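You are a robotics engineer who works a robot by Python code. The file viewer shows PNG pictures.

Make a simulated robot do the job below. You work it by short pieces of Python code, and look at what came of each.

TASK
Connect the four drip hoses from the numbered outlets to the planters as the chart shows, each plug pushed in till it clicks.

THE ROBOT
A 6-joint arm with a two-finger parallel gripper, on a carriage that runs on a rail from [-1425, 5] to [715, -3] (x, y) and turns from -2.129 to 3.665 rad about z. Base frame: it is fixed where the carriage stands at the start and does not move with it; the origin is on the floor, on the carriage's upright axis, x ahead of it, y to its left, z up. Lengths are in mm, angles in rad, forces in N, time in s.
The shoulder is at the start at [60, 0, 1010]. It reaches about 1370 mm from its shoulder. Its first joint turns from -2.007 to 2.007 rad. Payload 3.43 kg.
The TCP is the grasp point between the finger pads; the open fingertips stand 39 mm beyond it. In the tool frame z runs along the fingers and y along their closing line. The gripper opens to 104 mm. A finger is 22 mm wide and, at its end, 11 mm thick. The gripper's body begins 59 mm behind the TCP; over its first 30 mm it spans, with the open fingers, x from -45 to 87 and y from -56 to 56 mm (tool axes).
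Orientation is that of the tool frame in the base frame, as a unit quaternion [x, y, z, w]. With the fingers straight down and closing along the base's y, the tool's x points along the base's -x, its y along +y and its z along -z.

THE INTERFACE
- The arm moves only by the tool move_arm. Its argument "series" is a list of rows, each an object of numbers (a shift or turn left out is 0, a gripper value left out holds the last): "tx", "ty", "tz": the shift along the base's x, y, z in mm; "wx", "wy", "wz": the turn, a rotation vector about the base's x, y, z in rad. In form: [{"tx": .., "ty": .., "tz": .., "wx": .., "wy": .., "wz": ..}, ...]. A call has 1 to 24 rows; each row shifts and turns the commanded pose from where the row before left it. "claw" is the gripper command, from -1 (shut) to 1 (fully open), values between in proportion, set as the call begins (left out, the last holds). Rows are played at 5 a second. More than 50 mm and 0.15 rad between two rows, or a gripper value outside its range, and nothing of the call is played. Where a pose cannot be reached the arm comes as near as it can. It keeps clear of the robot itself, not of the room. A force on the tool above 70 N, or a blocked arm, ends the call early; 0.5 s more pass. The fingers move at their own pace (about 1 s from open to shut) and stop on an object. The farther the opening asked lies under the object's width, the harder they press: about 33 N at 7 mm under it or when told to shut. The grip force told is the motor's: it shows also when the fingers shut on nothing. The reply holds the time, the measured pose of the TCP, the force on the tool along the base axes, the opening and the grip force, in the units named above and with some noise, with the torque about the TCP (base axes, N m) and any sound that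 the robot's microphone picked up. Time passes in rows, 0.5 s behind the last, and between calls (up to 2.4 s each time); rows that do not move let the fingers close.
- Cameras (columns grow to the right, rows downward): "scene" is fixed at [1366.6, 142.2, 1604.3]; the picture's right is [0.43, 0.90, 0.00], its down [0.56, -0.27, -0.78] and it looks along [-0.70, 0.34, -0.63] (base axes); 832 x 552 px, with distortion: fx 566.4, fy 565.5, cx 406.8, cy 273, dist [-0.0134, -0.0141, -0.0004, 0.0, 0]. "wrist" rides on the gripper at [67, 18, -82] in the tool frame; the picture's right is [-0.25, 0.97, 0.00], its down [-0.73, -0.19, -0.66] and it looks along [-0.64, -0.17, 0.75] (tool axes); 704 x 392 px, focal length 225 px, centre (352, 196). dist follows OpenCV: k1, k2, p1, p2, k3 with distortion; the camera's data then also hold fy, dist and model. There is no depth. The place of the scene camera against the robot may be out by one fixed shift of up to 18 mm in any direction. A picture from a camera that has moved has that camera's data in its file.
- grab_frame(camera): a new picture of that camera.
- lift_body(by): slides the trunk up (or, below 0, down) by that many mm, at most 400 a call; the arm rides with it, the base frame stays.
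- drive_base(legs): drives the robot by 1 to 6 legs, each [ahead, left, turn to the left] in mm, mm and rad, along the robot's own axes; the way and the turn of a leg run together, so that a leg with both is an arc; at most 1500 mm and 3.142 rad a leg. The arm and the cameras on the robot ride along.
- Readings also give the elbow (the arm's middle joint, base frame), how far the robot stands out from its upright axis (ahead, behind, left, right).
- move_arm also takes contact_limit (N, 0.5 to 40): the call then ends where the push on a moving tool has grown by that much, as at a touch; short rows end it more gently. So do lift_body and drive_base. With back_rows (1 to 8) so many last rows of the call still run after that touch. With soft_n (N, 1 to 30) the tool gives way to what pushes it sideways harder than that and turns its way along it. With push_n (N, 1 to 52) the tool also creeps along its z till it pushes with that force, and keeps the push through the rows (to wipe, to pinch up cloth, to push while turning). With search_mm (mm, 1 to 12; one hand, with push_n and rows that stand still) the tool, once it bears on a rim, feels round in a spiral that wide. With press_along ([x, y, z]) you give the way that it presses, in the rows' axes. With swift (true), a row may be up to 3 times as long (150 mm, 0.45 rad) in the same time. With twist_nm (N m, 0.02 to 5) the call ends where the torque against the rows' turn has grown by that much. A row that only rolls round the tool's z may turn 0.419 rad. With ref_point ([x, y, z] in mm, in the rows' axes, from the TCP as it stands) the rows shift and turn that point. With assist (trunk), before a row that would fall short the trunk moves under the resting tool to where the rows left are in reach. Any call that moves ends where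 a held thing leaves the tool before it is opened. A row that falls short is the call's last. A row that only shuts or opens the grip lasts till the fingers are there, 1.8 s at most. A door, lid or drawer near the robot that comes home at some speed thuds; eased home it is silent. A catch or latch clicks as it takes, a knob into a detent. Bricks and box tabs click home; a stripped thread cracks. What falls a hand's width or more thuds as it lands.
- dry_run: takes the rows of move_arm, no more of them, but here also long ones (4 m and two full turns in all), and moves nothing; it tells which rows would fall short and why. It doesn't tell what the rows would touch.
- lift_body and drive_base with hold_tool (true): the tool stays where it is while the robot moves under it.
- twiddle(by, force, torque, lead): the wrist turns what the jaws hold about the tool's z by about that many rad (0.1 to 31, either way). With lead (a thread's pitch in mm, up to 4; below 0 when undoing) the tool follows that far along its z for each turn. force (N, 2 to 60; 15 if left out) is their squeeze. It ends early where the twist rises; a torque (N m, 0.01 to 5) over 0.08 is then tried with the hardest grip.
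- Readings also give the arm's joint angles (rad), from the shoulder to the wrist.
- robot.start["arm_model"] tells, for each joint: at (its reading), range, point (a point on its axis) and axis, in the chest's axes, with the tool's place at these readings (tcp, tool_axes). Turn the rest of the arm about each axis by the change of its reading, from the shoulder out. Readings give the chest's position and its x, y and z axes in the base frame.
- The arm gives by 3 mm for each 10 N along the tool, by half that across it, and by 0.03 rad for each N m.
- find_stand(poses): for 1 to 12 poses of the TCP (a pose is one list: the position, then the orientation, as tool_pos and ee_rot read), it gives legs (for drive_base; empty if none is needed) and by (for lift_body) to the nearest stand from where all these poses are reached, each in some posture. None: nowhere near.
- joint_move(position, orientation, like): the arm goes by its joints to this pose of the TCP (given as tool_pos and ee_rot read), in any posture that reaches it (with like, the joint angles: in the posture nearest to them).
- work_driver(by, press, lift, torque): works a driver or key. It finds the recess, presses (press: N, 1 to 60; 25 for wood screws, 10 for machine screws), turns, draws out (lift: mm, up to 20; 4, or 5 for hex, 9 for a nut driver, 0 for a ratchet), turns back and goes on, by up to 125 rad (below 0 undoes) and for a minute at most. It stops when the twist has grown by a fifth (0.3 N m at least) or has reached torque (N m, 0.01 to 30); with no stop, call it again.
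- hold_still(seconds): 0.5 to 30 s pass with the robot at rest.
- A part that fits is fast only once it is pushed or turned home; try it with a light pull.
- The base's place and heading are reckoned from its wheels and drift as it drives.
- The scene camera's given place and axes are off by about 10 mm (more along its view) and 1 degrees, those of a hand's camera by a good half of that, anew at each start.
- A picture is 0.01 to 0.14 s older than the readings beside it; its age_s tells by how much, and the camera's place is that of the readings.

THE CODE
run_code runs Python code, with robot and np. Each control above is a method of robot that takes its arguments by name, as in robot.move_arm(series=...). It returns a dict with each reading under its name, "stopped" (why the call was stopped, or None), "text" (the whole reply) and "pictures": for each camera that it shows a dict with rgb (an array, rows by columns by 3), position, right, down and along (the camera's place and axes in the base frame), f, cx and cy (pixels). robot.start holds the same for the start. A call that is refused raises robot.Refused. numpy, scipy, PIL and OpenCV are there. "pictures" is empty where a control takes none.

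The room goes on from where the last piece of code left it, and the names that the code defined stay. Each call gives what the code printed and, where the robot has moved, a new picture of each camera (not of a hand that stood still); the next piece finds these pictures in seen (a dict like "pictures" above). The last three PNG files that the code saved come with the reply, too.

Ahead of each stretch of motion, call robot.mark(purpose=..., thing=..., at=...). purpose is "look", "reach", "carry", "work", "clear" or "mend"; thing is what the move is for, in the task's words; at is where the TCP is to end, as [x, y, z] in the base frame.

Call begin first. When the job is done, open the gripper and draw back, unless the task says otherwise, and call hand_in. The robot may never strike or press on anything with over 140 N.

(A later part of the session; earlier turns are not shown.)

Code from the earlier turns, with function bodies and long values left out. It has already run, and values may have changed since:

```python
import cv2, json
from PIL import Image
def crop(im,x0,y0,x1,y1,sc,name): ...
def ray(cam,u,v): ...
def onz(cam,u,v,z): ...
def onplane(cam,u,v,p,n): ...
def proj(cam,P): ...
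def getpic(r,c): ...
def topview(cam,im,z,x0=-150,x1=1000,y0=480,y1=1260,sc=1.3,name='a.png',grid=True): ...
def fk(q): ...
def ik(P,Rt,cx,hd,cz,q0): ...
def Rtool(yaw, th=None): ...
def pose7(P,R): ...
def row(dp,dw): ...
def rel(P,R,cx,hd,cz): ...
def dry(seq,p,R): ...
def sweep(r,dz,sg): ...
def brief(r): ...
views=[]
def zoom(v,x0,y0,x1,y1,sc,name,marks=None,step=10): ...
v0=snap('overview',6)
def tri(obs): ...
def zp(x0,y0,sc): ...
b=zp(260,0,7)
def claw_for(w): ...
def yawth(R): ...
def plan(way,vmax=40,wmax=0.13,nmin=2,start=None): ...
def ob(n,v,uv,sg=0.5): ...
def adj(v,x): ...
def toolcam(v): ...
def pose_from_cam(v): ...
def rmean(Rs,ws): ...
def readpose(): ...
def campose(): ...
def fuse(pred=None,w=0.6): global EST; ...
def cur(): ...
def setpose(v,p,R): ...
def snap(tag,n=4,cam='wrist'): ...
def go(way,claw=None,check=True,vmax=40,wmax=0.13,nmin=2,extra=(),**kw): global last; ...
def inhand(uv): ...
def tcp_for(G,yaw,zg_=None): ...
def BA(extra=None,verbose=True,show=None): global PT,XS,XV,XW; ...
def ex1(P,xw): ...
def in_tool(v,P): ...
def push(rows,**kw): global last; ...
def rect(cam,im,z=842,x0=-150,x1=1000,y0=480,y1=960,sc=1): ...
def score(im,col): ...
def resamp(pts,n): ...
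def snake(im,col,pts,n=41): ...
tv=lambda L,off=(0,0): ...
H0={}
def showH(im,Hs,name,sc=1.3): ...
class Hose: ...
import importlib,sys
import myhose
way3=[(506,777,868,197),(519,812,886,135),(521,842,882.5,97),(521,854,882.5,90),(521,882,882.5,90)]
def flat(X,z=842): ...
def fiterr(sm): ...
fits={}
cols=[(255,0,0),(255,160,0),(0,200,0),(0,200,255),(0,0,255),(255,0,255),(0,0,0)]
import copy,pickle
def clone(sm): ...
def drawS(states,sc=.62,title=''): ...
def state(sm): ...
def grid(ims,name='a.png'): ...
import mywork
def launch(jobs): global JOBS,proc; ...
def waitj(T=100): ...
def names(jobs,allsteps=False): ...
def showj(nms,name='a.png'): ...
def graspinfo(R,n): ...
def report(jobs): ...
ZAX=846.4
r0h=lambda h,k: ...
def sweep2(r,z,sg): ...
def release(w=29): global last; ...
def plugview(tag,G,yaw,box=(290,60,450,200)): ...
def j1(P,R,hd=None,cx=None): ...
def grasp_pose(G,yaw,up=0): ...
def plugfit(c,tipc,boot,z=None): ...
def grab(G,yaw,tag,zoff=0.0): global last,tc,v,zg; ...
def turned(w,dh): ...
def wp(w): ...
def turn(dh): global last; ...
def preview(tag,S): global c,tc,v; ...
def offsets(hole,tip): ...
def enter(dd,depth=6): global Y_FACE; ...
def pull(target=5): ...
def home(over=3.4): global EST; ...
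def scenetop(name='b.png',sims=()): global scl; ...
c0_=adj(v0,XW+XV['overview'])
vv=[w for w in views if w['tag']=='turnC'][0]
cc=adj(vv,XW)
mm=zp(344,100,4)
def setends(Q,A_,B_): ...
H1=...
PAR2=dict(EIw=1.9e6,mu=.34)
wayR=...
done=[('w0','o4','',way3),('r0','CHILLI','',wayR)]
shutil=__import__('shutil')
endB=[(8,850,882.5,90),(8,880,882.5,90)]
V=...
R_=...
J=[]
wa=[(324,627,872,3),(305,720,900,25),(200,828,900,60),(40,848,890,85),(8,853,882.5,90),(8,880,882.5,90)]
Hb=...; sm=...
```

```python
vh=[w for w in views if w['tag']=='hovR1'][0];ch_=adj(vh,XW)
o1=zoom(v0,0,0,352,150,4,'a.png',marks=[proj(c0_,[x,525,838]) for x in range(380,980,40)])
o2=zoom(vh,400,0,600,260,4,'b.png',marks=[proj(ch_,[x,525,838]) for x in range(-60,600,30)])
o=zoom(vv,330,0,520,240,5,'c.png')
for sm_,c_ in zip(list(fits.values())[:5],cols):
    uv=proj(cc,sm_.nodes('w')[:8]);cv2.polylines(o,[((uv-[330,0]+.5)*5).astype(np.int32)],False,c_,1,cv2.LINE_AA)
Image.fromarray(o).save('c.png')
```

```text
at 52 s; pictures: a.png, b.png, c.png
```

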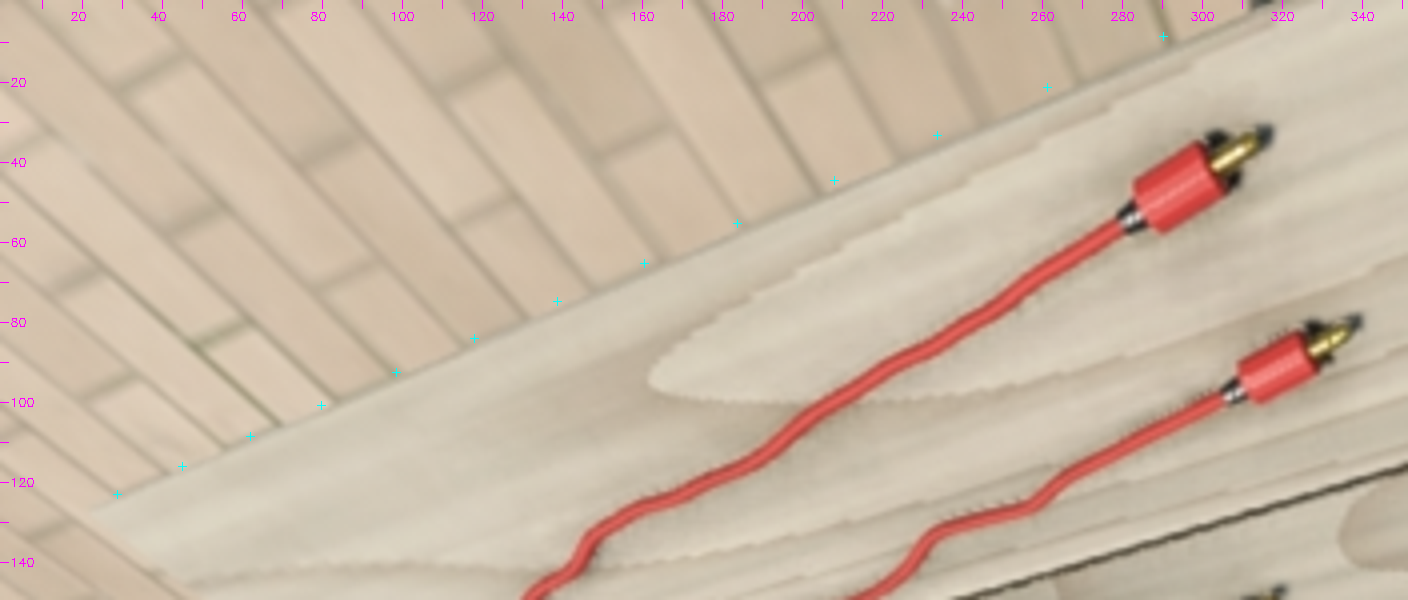

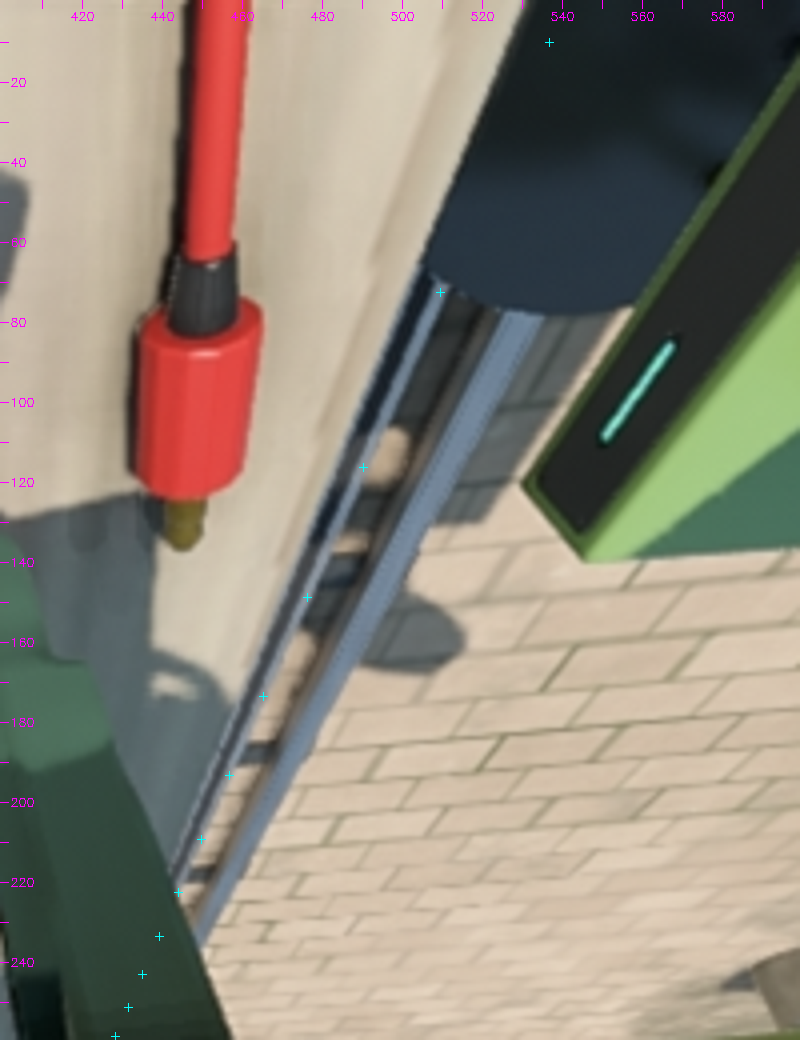

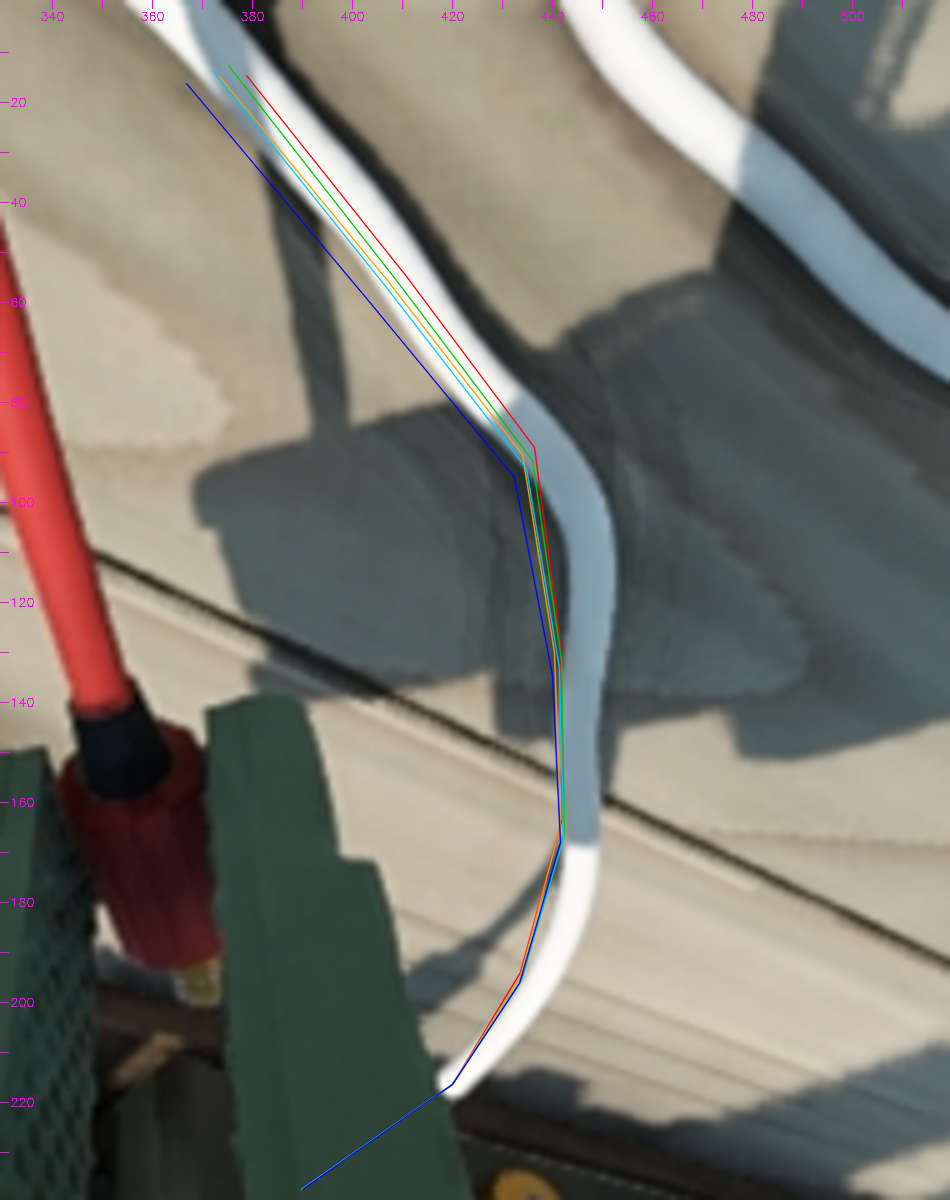

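```python
t=open('myhose.py').read().replace('pos=".435 .88 -.05" size=".535 .355 .05"','pos=".435 .885 -.05" size=".535 .355 .05"');open('myhose.py','w').write(t);importlib.reload(myhose)
def stretch(Q,dx):
    Q=Q.copy();x=Q[:,0];f=(x-x[0])/(x[np.argmax(abs(x-x[0]))]-x[0]);Q[:,0]+=dx*np.clip(f,0,1);return Q
Hb={'b':(stretch(H1['b'][0],-6),H1['b'][1],H1['b'][2])}
PS=[dict(EIw=1.9e6,mu=.34),dict(EIw=1e6,mu=.18),dict(EIw=.6e6,mu=.1),dict(EIw=3e6,mu=.55)]
for i,par in enumerate(PS):
    sm=myhose.Sim(Hb,**par);pickle.dump(dict(H=Hb,par=par,st=mywork.getst(sm)),open(f'sim/W{i}.pkl','wb'))
wsw=[(330,566,875,3),(315,700,915,25),(200,828,910,60),(40,852,890,85),(8,856,882.5,90),(8,880,882.5,90)]
wa=[(324,627,872,3),(305,720,900,25),(200,835,900,60),(40,855,890,85),(8,857,882.5,90),(8,880,882.5,90)]
launch([(f'W{i}',[('b1','BASIL','s',wsw),('b0','o2',60)]) for i in range(4)]+[(f'W{i}',[('b0','BASIL','a',wa)]) for i in range(4)]);waitj(250);showj(names(JOBS,True))
for n in names(JOBS,True):
    R_=pickle.load(open(f'sim/{n}.pkl','rb'));print(n,'maxz',R_['fin']['b'][:,2].max().round(),graspinfo(R_,'b0'),graspinfo(R_,'b1'))
```

```text
Traceback (most recent call last):
  File "code59", line 2, in <module>
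    t=open('myhose.py').read().replace('pos=".435 .88 -.05" size=".535 .355 .05"','pos=".435 .885 -.05" size=".535 .355 .05"');open('myhose.py','w').write(t);importlib.reload(myhose)
                                                                                                                                                              ~~~~~~~~~~~~~~~~^^^^^^^^
ImportError: module myhose not in sys.modules
at 52 s; pictures: none, as the robot has not moved
```

```python
import types
myhose=types.ModuleType('myhose');exec(open('myhose.py').read(),myhose.__dict__)
def stretch(Q,dx):
    Q=Q.copy();x=Q[:,0];f=(x-x[0])/(x[np.argmax(abs(x-x[0]))]-x[0]);Q[:,0]+=dx*np.clip(f,0,1);return Q
Hb={'b':(stretch(H1['b'][0],-6),H1['b'][1],H1['b'][2])}
PS=[dict(EIw=1.9e6,mu=.34),dict(EIw=1e6,mu=.18),dict(EIw=.6e6,mu=.1),dict(EIw=3e6,mu=.55)]
for i,par in enumerate(PS):
    sm=myhose.Sim(Hb,**par);pickle.dump(dict(H=Hb,par=par,st=mywork.getst(sm)),open(f'sim/W{i}.pkl','wb'))
wsw=[(330,566,875,3),(315,700,915,25),(200,828,910,60),(40,852,890,85),(8,856,882.5,90),(8,880,882.5,90)]
wa=[(324,627,872,3),(305,720,900,25),(200,835,900,60),(40,855,890,85),(8,857,882.5,90),(8,880,882.5,90)]
launch([(f'W{i}',[('b1','BASIL','s',wsw),('b0','o2',60)]) for i in range(4)]+[(f'W{i}',[('b0','BASIL','a',wa)]) for i in range(4)]);waitj(250);showj(names(JOBS,True))
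for n in names(JOBS,True):
    R_=pickle.load(open(f'sim/{n}.pkl','rb'));print(n,'maxz',R_['fin']['b'][:,2].max().round(),graspinfo(R_,'b0'),graspinfo(R_,'b1'))
```

```text
done ['W0_b1BASILs_b0o260', 'W1_b1BASILs_b0o260', 'W2_b1BASILs_b0o260', 'W3_b1BASILs_b0o260', 'W0_b0BASILa', 'W1_b0BASILa', 'W2_b0BASILa', 'W3_b0BASILa']

W0_b1BASILs maxz 883.0 b0: P=[323. 624. 847.] yaw=-2 pitch=1 clr=44 b1: P=[  8. 880. 882.] yaw=90 pitch=0 clr=44
W0_b1BASILs_b0o260 maxz 883.0 b0: P=[397. 882. 882.] yaw=90 pitch=0 clr=43 b1: P=[  8. 880. 882.] yaw=90 pitch=0 clr=42
W1_b1BASILs maxz 883.0 b0: P=[325. 624. 847.] yaw=-3 pitch=2 clr=44 b1: P=[  8. 880. 882.] yaw=90 pitch=0 clr=44
W1_b1BASILs_b0o260 maxz 883.0 b0: P=[397. 882. 882.] yaw=90 pitch=0 clr=43 b1: P=[  8. 880. 882.] yaw=90 pitch=0 clr=42
W2_b1BASILs maxz 883.0 b0: P=[326. 624. 847.] yaw=-5 pitch=2 clr=44 b1: P=[  8. 880. 882.] yaw=90 pitch=0 clr=43
W2_b1BASILs_b0o260 maxz 883.0 b0: P=[397. 882. 882.] yaw=90 pitch=0 clr=42 b1: P=[  8. 880. 882.] yaw=90 pitch=0 clr=42
W3_b1BASILs maxz 883.0 b0: P=[323. 624. 847.] yaw=-2 pitch=1 clr=45 b1: P=[  8. 880. 882.] yaw=90 pitch=0 clr=44
W3_b1BASILs_b0o260 maxz 883.0 b0: P=[397. 882. 882.] yaw=90 pitch=0 clr=43 b1: P=[  8. 880. 882.] yaw=90 pitch=0 clr=42
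W0_b0BASILa maxz 883.0 b0: P=[  8. 880. 882.] yaw=90 pitch=0 clr=44 b1: P=[330. 563. 847.] yaw=1 pitch=0 clr=45
W1_b0BASILa maxz 883.0 b0: P=[  8. 880. 882.] yaw=90 pitch=0 clr=44 b1: P=[141. 490. 475.] yaw=-23 pitch=-65 clr=11
W2_b0BASILa maxz 883.0 b0: P=[  8. 880. 883.] yaw=90 pitch=0 clr=43 b1: P=[218. 397. 464.] yaw=-45 pitch=-51 clr=21
W3_b0BASILa maxz 883.0 b0: P=[  8. 880. 882.] yaw=90 pitch=0 clr=44 b1: P=[329. 564. 847.] yaw=-0 pitch=1 clr=45
at 52 s; pictures: a.png, b.png
```

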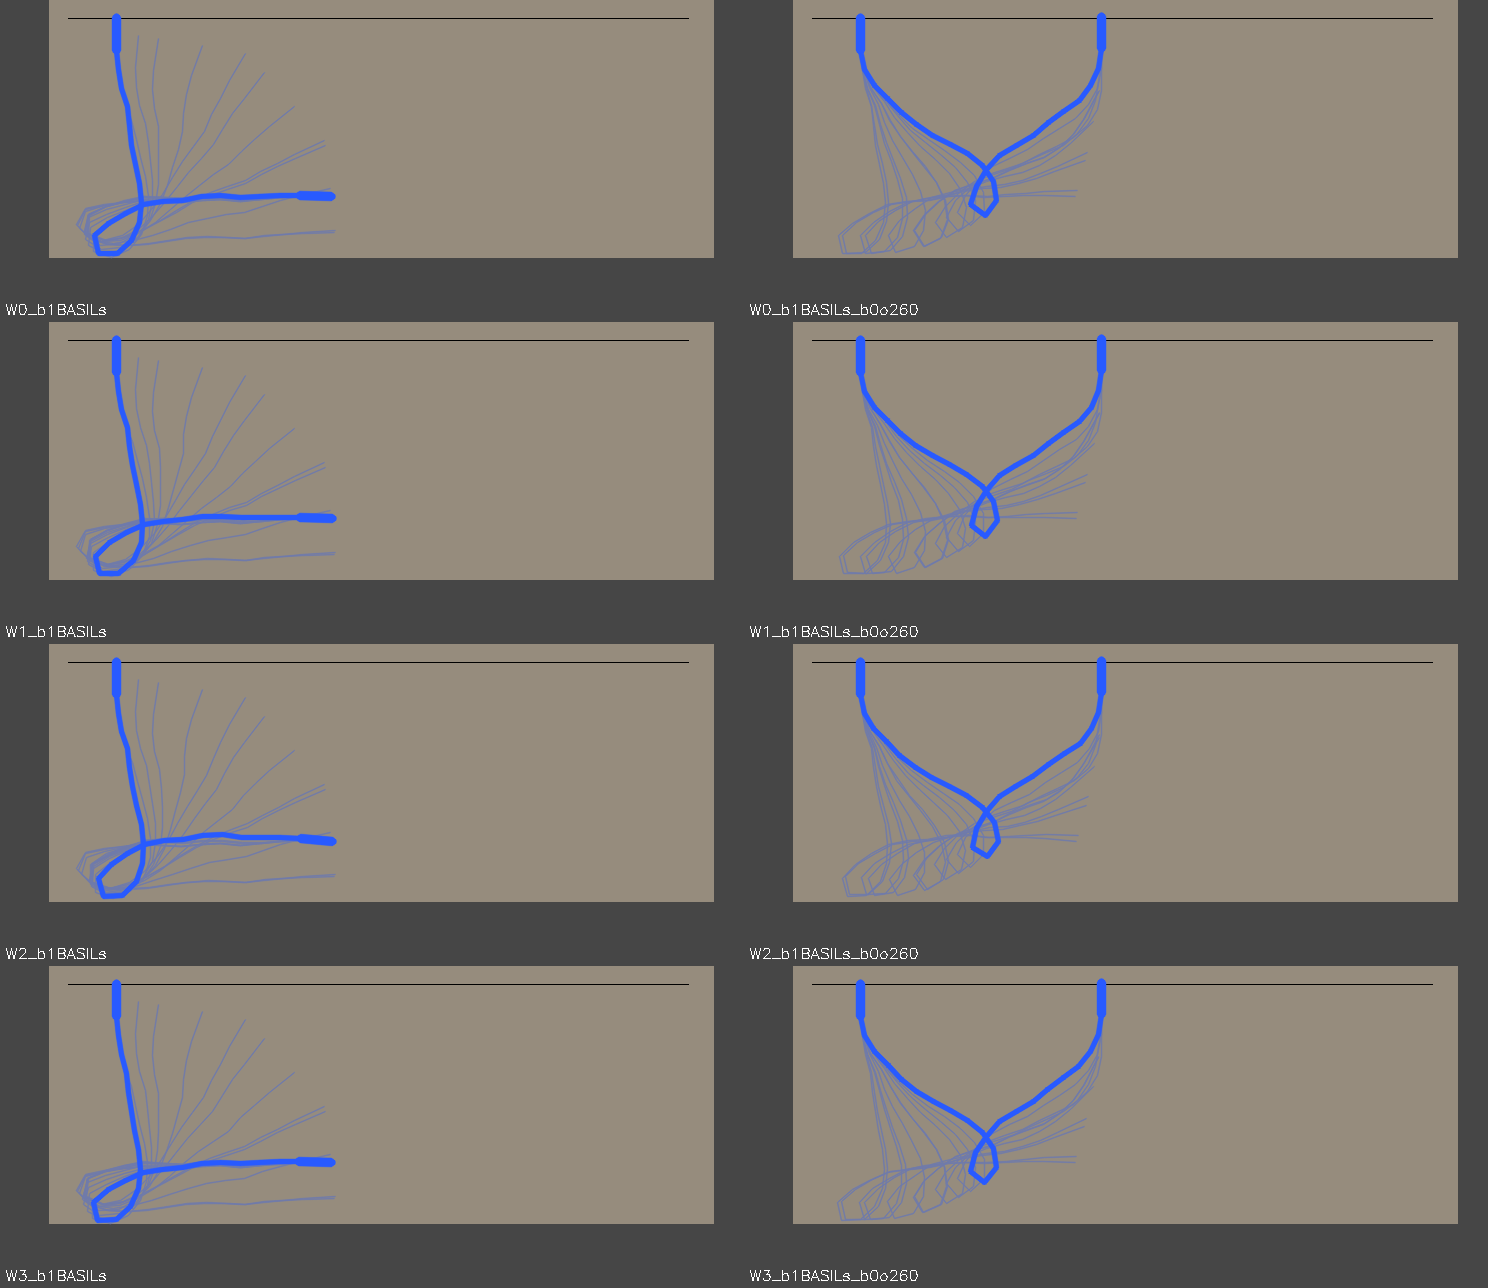

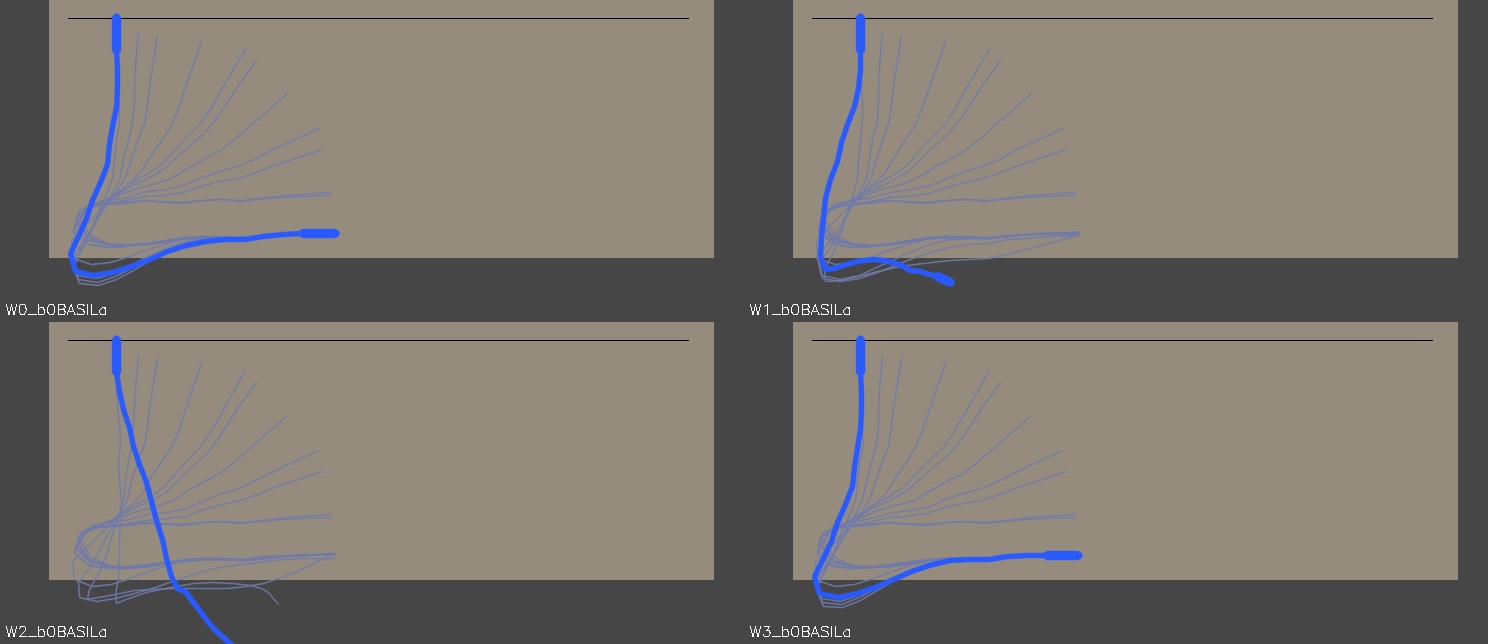

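```python
import mujoco
def load(nm):
    R_=pickle.load(open(f'sim/{nm}.pkl','rb'));sm=myhose.Sim(R_['H'],**R_['par']);mywork.setst(sm,R_['st']);return sm,R_
for nm in ('W0_b1BASILs_b0o260','W3_b1BASILs_b0o260'):
    sm,R_=load(nm);print(nm,np.round(sm.d.efc_force[:12],2).tolist())
endB=[(8,857,882.5,90),(8,880,882.5,90)]
V=dict(
 p=[(324,627,872,3),(250,690,885,15),(100,780,895,40),(15,845,890,75)],
 q=[(324,627,872,3),(250,690,885,0),(60,800,895,10),(-10,850,890,50)],
 r=[(324,627,872,3),(380,760,900,30),(400,840,900,50),(200,855,900,90),(40,857,890,110)],
 s=[(324,627,872,3),(305,720,900,25),(150,845,900,30),(-30,855,890,30)],
)
launch([(f'W{i}',[('b0','BASIL',k,w+endB)]) for k,w in V.items() for i in (0,1)]);waitj(250);showj(names(JOBS,True))
```

```text
W0_b1BASILs_b0o260 [-0.09, -0.01, -0.17, -0.0, -0.02, -0.03, 0.08, -0.0, -0.16, -0.0, -0.01, 0.03]
W3_b1BASILs_b0o260 [-0.16, -0.03, -0.19, 0.0, -0.02, -0.04, 0.13, 0.0, -0.17, -0.0, -0.02, 0.04]
done ['W0_b0BASILp', 'W1_b0BASILp', 'W0_b0BASILq', 'W1_b0BASILq', 'W0_b0BASILr', 'W1_b0BASILr', 'W0_b0BASILs', 'W1_b0BASILs']
at 52 s; pictures: a.png
```

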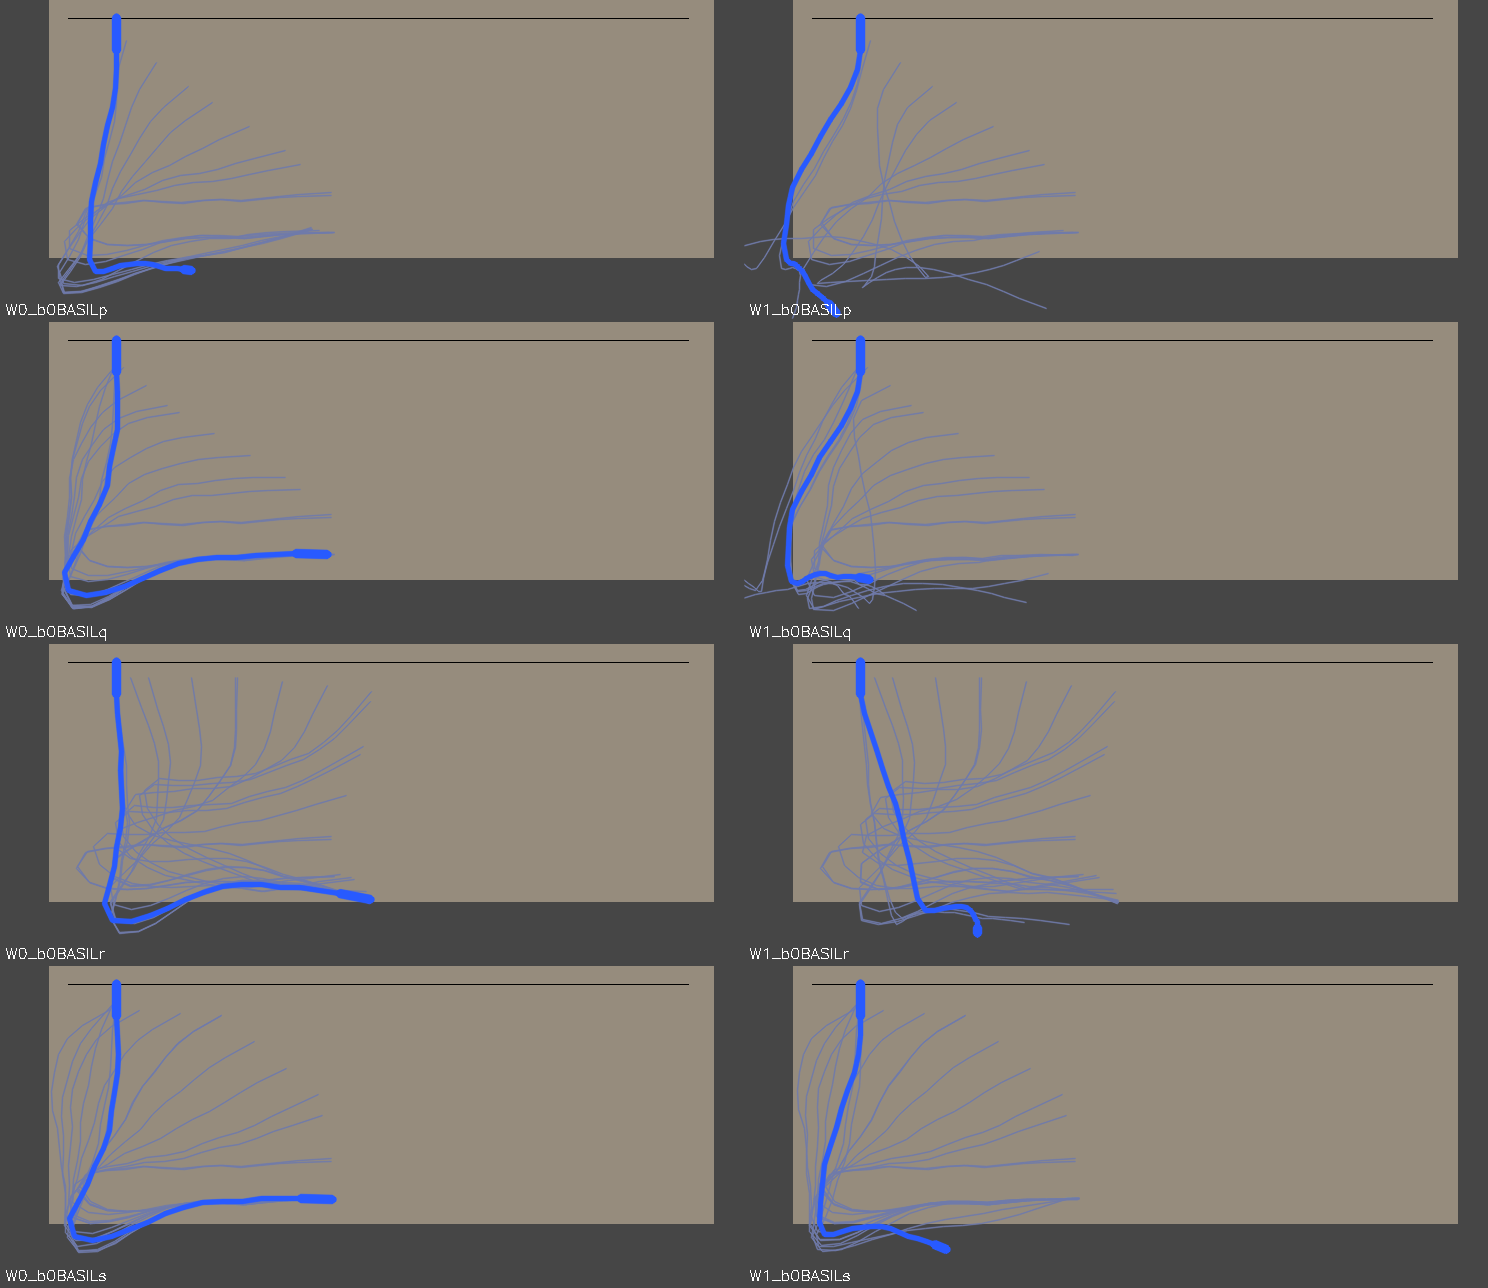

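```python
H2={k:(stretch(q[0],dx),q[1],q[2]) for (k,q),dx in zip(H1.items(),(4,-8,-6,6))}
sm=myhose.Sim(H2,**PAR2);pickle.dump(dict(H=H2,par=PAR2,st=mywork.getst(sm)),open('sim/T2.pkl','wb'))
launch([('T2',done+[('b1','BASIL','s',wsw)])]);waitj(200);shutil.copy(f'sim/{names(JOBS)[0]}.pkl','sim/X.pkl')
endY=[(459,852,882.5,90),(459,880,882.5,90)]
V=dict(a=[(275,784,872,3),(340,800,895,25),(420,830,895,65)],
       b=[(275,784,872,10),(300,800,885,80),(400,835,885,110)],
       c=[(275,784,872,3),(380,770,875,10),(450,790,880,60)],
       d=[(275,784,872,3),(380,740,875,40),(460,770,880,100)],
       e=[(275,784,872,3),(300,790,960,30),(420,820,1000,80),(459,840,930,90)],
       f=[(275,784,872,3),(400,790,875,-10),(490,800,885,30)])
launch([('X',[('y0','o3',k,w+endY)]) for k,w in V.items()]);waitj(200);showj(names(JOBS))
for n in names(JOBS):
    R_=pickle.load(open(f'sim/{n}.pkl','rb'));print(n,[graspinfo(R_,k) for k in ('b0','y1','w1','r1')])
```

```text
done ['T2_w0o4_r0CHILLI_b1BASILs']

done ['X_y0o3a', 'X_y0o3b', 'X_y0o3c', 'X_y0o3d', 'X_y0o3e', 'X_y0o3f']

X_y0o3a ['b0: P=[323. 624. 847.] yaw=-2 pitch=1 clr=-4', 'y1: P=[480. 624. 847.] yaw=-9 pitch=1 clr=18', 'w1: P=[489. 718. 847.] yaw=-166 pitch=1 clr=43', 'r1: P=[482. 571. 847.] yaw=180 pitch=1 clr=17']
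X_y0o3b ['b0: P=[323. 621. 847.] yaw=-2 pitch=1 clr=-4', 'y1: P=[447. 704. 847.] yaw=34 pitch=1 clr=-2', 'w1: P=[492. 716. 847.] yaw=-160 pitch=2 clr=0', 'r1: P=[482. 571. 847.] yaw=180 pitch=1 clr=45']
X_y0o3c ['b0: P=[323. 624. 847.] yaw=-2 pitch=1 clr=-4', 'y1: P=[475. 622. 847.] yaw=-7 pitch=1 clr=16', 'w1: P=[489. 718. 847.] yaw=-166 pitch=1 clr=43', 'r1: P=[482. 571. 847.] yaw=180 pitch=1 clr=15']
X_y0o3d ['b0: P=[323. 623. 847.] yaw=-2 pitch=1 clr=-4', 'y1: P=[526. 664. 847.] yaw=10 pitch=1 clr=27', 'w1: P=[489. 718. 847.] yaw=-165 pitch=1 clr=27', 'r1: P=[482. 571. 847.] yaw=180 pitch=1 clr=45']
X_y0o3e ['b0: P=[323. 624. 847.] yaw=-2 pitch=1 clr=-4', 'y1: P=[504. 646. 847.] yaw=1 pitch=1 clr=38', 'w1: P=[489. 718. 847.] yaw=-165 pitch=1 clr=37', 'r1: P=[482. 571. 847.] yaw=180 pitch=1 clr=42']
X_y0o3f ['b0: P=[323. 624. 847.] yaw=-2 pitch=1 clr=-3', 'y1: P=[428. 619. 847.] yaw=-20 pitch=1 clr=25', 'w1: P=[489. 718. 847.] yaw=-165 pitch=1 clr=43', 'r1: P=[482. 571. 847.] yaw=180 pitch=1 clr=14']
at 52 s; pictures: a.png
```

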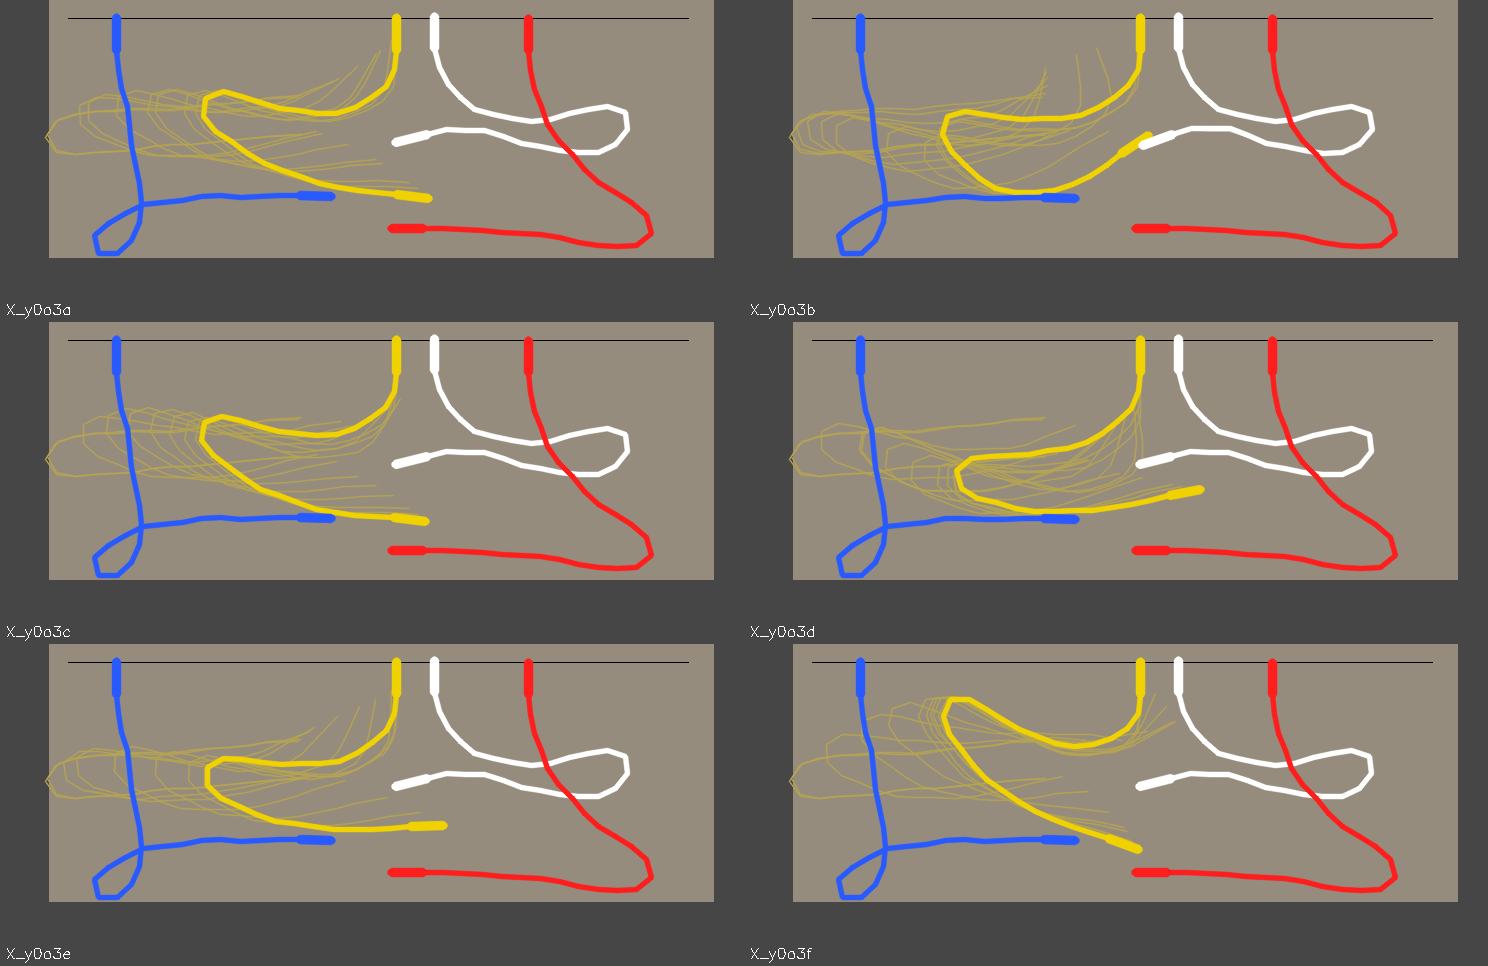

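```python
Vb=dict(t=[(330,566,875,3),(270,640,905,15),(120,760,905,45),(20,845,890,80)],
        u=[(330,566,875,3),(270,640,905,45),(150,740,905,100),(25,845,890,100)],
        v=[(330,566,875,3),(250,620,905,0),(60,740,905,10),(8,840,890,60)],
        w=[(330,566,875,3),(280,640,1000,20),(120,760,1050,50),(15,835,960,85)])
Vy=dict(g=[(275,784,872,3),(285,820,980,40),(400,835,1050,90),(459,840,950,90)],
        h=[(275,784,872,3),(275,830,930,50),(380,845,960,90),(455,845,930,90)],
        i=[(275,784,872,3),(280,800,1050,30),(400,820,1120,80),(459,835,980,90)],
        j=[(275,784,872,3),(275,840,900,45),(360,850,900,80),(440,852,890,90)])
launch([('W0',[('b1','BASIL',k,w+endB)]) for k,w in Vb.items()]+[('X',[('y0','o3',k,w+endY)]) for k,w in Vy.items()]);waitj(280);showj(names(JOBS))
for n in names(JOBS):
    R_=pickle.load(open(f'sim/{n}.pkl','rb'));print(n,[graspinfo(R_,k) for k in ('b0','y1','w1','r1') if k in R_['pl']])
```

```text
done ['W0_b1BASILt', 'W0_b1BASILu', 'W0_b1BASILv', 'W0_b1BASILw', 'X_y0o3g', 'X_y0o3h', 'X_y0o3i', 'X_y0o3j']

W0_b1BASILt ['b0: P=[234. 615. 847.] yaw=-3 pitch=1 clr=44']
W0_b1BASILu ['b0: P=[309. 625. 847.] yaw=3 pitch=1 clr=45']
W0_b1BASILv ['b0: P=[156. 607. 847.] yaw=-10 pitch=0 clr=45']
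W0_b1BASILw ['b0: P=[303. 626. 847.] yaw=3 pitch=1 clr=45']
X_y0o3g ['b0: P=[323. 624. 847.] yaw=-2 pitch=1 clr=0', 'y1: P=[510. 627. 847.] yaw=-9 pitch=1 clr=24', 'w1: P=[489. 718. 847.] yaw=-165 pitch=1 clr=43', 'r1: P=[482. 571. 847.] yaw=180 pitch=1 clr=24']
X_y0o3h ['b0: P=[323. 624. 847.] yaw=-2 pitch=1 clr=-4', 'y1: P=[503. 643. 847.] yaw=-1 pitch=1 clr=38', 'w1: P=[489. 718. 847.] yaw=-165 pitch=1 clr=40', 'r1: P=[482. 571. 847.] yaw=180 pitch=1 clr=38']
X_y0o3i ['b0: P=[323. 624. 847.] yaw=-2 pitch=1 clr=3', 'y1: P=[536. 591. 847.] yaw=-24 pitch=1 clr=-4', 'w1: P=[489. 718. 847.] yaw=-165 pitch=1 clr=43', 'r1: P=[482. 571. 847.] yaw=179 pitch=1 clr=7']
X_y0o3j ['b0: P=[323. 624. 847.] yaw=-2 pitch=1 clr=-3', 'y1: P=[495. 625. 847.] yaw=-9 pitch=1 clr=20', 'w1: P=[489. 718. 847.] yaw=-166 pitch=1 clr=43', 'r1: P=[482. 571. 847.] yaw=180 pitch=1 clr=20']
at 52 s; pictures: a.png
```

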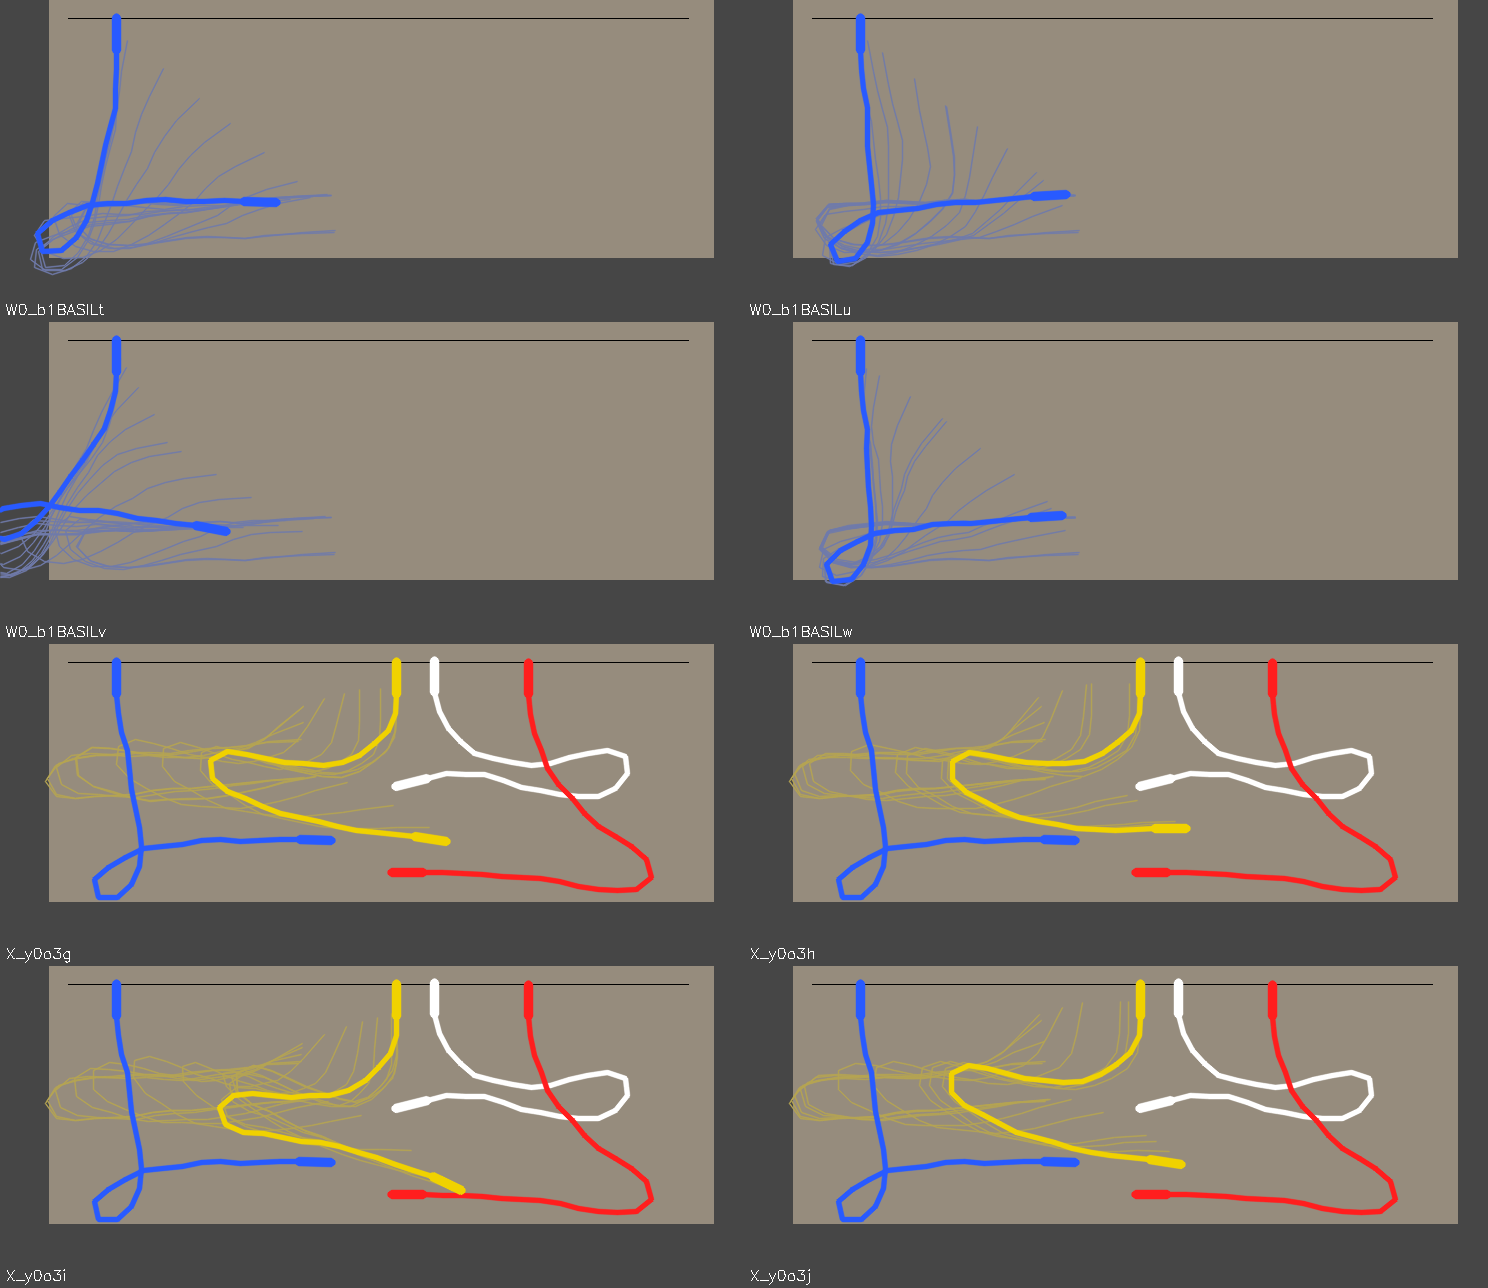

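```python
Vb=dict(x=[(330,566,875,3),(278,655,905,15),(135,785,905,45),(25,850,890,80)],
        y=[(330,566,875,3),(285,670,905,10),(140,805,905,35),(25,852,890,75)])
launch([(f'W{i}',[('b1','BASIL',k,w+endB)]) for k,w in Vb.items() for i in range(4)]);waitj(280);showj(names(JOBS))
for n in names(JOBS):
    R_=pickle.load(open(f'sim/{n}.pkl','rb'));print(n,[graspinfo(R_,k) for k in ('b0',)],'miny',min(t['b'][:,1].min() for t in R_['tr']).round(),'minz',min(t['b'][:,2].min() for t in R_['tr']).round(),'minx',min(t['b'][:,0].min() for t in R_['tr']).round())
```

```text
done ['W0_b1BASILx', 'W1_b1BASILx', 'W2_b1BASILx', 'W3_b1BASILx', 'W0_b1BASILy', 'W1_b1BASILy', 'W2_b1BASILy', 'W3_b1BASILy']

W0_b1BASILx ['b0: P=[271. 620. 847.] yaw=3 pitch=1 clr=45'] miny 513.0 minz 840.0 minx -101.0
W1_b1BASILx ['b0: P=[276. 622. 847.] yaw=2 pitch=2 clr=44'] miny 512.0 minz 840.0 minx -93.0
W2_b1BASILx ['b0: P=[271. 625. 847.] yaw=0 pitch=2 clr=44'] miny 511.0 minz 840.0 minx -92.0
W3_b1BASILx ['b0: P=[269. 618. 847.] yaw=3 pitch=1 clr=45'] miny 515.0 minz 841.0 minx -103.0
W0_b1BASILy ['b0: P=[284. 623. 847.] yaw=3 pitch=1 clr=45'] miny 516.0 minz 841.0 minx -84.0
W1_b1BASILy ['b0: P=[290. 625. 847.] yaw=2 pitch=2 clr=44'] miny 518.0 minz 841.0 minx -77.0
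W2_b1BASILy ['b0: P=[285. 628. 847.] yaw=-0 pitch=2 clr=44'] miny 520.0 minz 841.0 minx -77.0
W3_b1BASILy ['b0: P=[282. 622. 847.] yaw=4 pitch=1 clr=45'] miny 517.0 minz 841.0 minx -87.0
at 52 s; pictures: a.png
```

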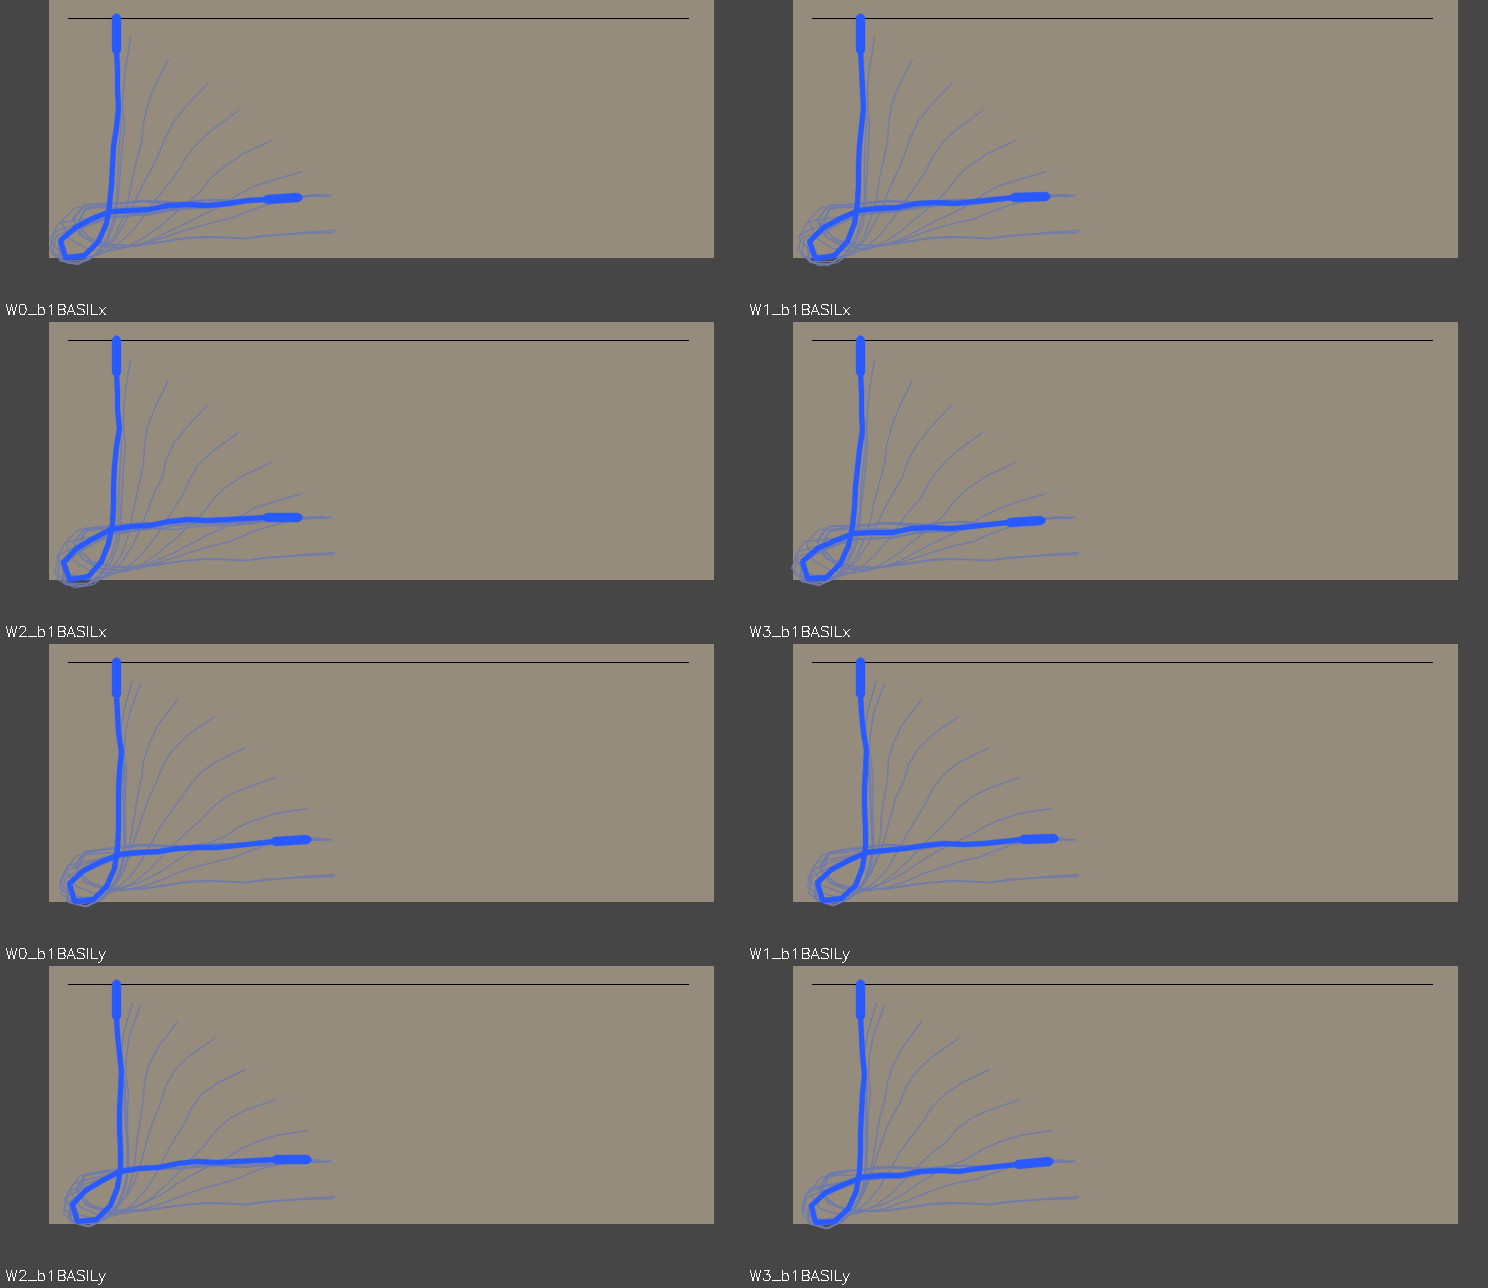

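```python
wx=[(330,566,875,3),(276,652,905,15),(131,780,905,45),(24,849,890,80)]+endB
shutil.copy('sim/T2_w0o4_r0CHILLI.pkl','sim/U2.pkl')
launch([('U2',[('b1','BASIL','x',wx)])]);waitj(100);shutil.copy(f'sim/{names(JOBS)[0]}.pkl','sim/Y.pkl')
ya=[(275,784,872,3),(335,810,905,30),(415,840,900,70)]+endY
yh=[(275,784,872,3),(290,825,920,45),(385,845,935,85),(452,848,910,90)]+endY
rest=[('b0','o2',100),('w1','KALE',200),('r1','o1',160),('y1','SAGE',200)]
launch([('Y',[('y0','o3','a',ya)]+rest),('Y',[('y0','o3','h',yh)]+rest)]);waitj(200)
```

```text
done ['U2_b1BASILx']

done ['Y_y0o3a_b0o2100_w1KALE200_r1o1160_y1SAGE200', 'Y_y0o3h_b0o2100_w1KALE200_r1o1160_y1SAGE200']
at 52 s; pictures: none, as the robot has not moved
```

```python
waitj(280);report(JOBS);showj(names(JOBS,True))
```

```text
done ['Y_y0o3a_b0o2100_w1KALE200_r1o1160_y1SAGE200', 'Y_y0o3h_b0o2100_w1KALE200_r1o1160_y1SAGE200']

---
   o3 a y0: P=[271. 782. 847.] yaw=1 pitch=1 clr=32
   o2 100 b0: P=[262. 619. 847.] yaw=2 pitch=1 clr=20
   KALE 200 w1: P=[489. 718. 847.] yaw=-165 pitch=1 clr=43
   o1 160 r1: P=[470. 578. 847.] yaw=177 pitch=1 clr=9
   SAGE 200 y1: P=[482. 620. 847.] yaw=-12 pitch=4 clr=4
---
   o3 h y0: P=[271. 782. 847.] yaw=1 pitch=1 clr=32
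   o2 100 b0: P=[262. 619. 847.] yaw=2 pitch=1 clr=13
   KALE 200 w1: P=[489. 718. 847.] yaw=-165 pitch=1 clr=43
   o1 160 r1: P=[469. 578. 847.] yaw=177 pitch=1 clr=28
   SAGE 200 y1: P=[497. 638. 847.] yaw=-4 pitch=3 clr=25
at 52 s; pictures: a.png, b.png
```

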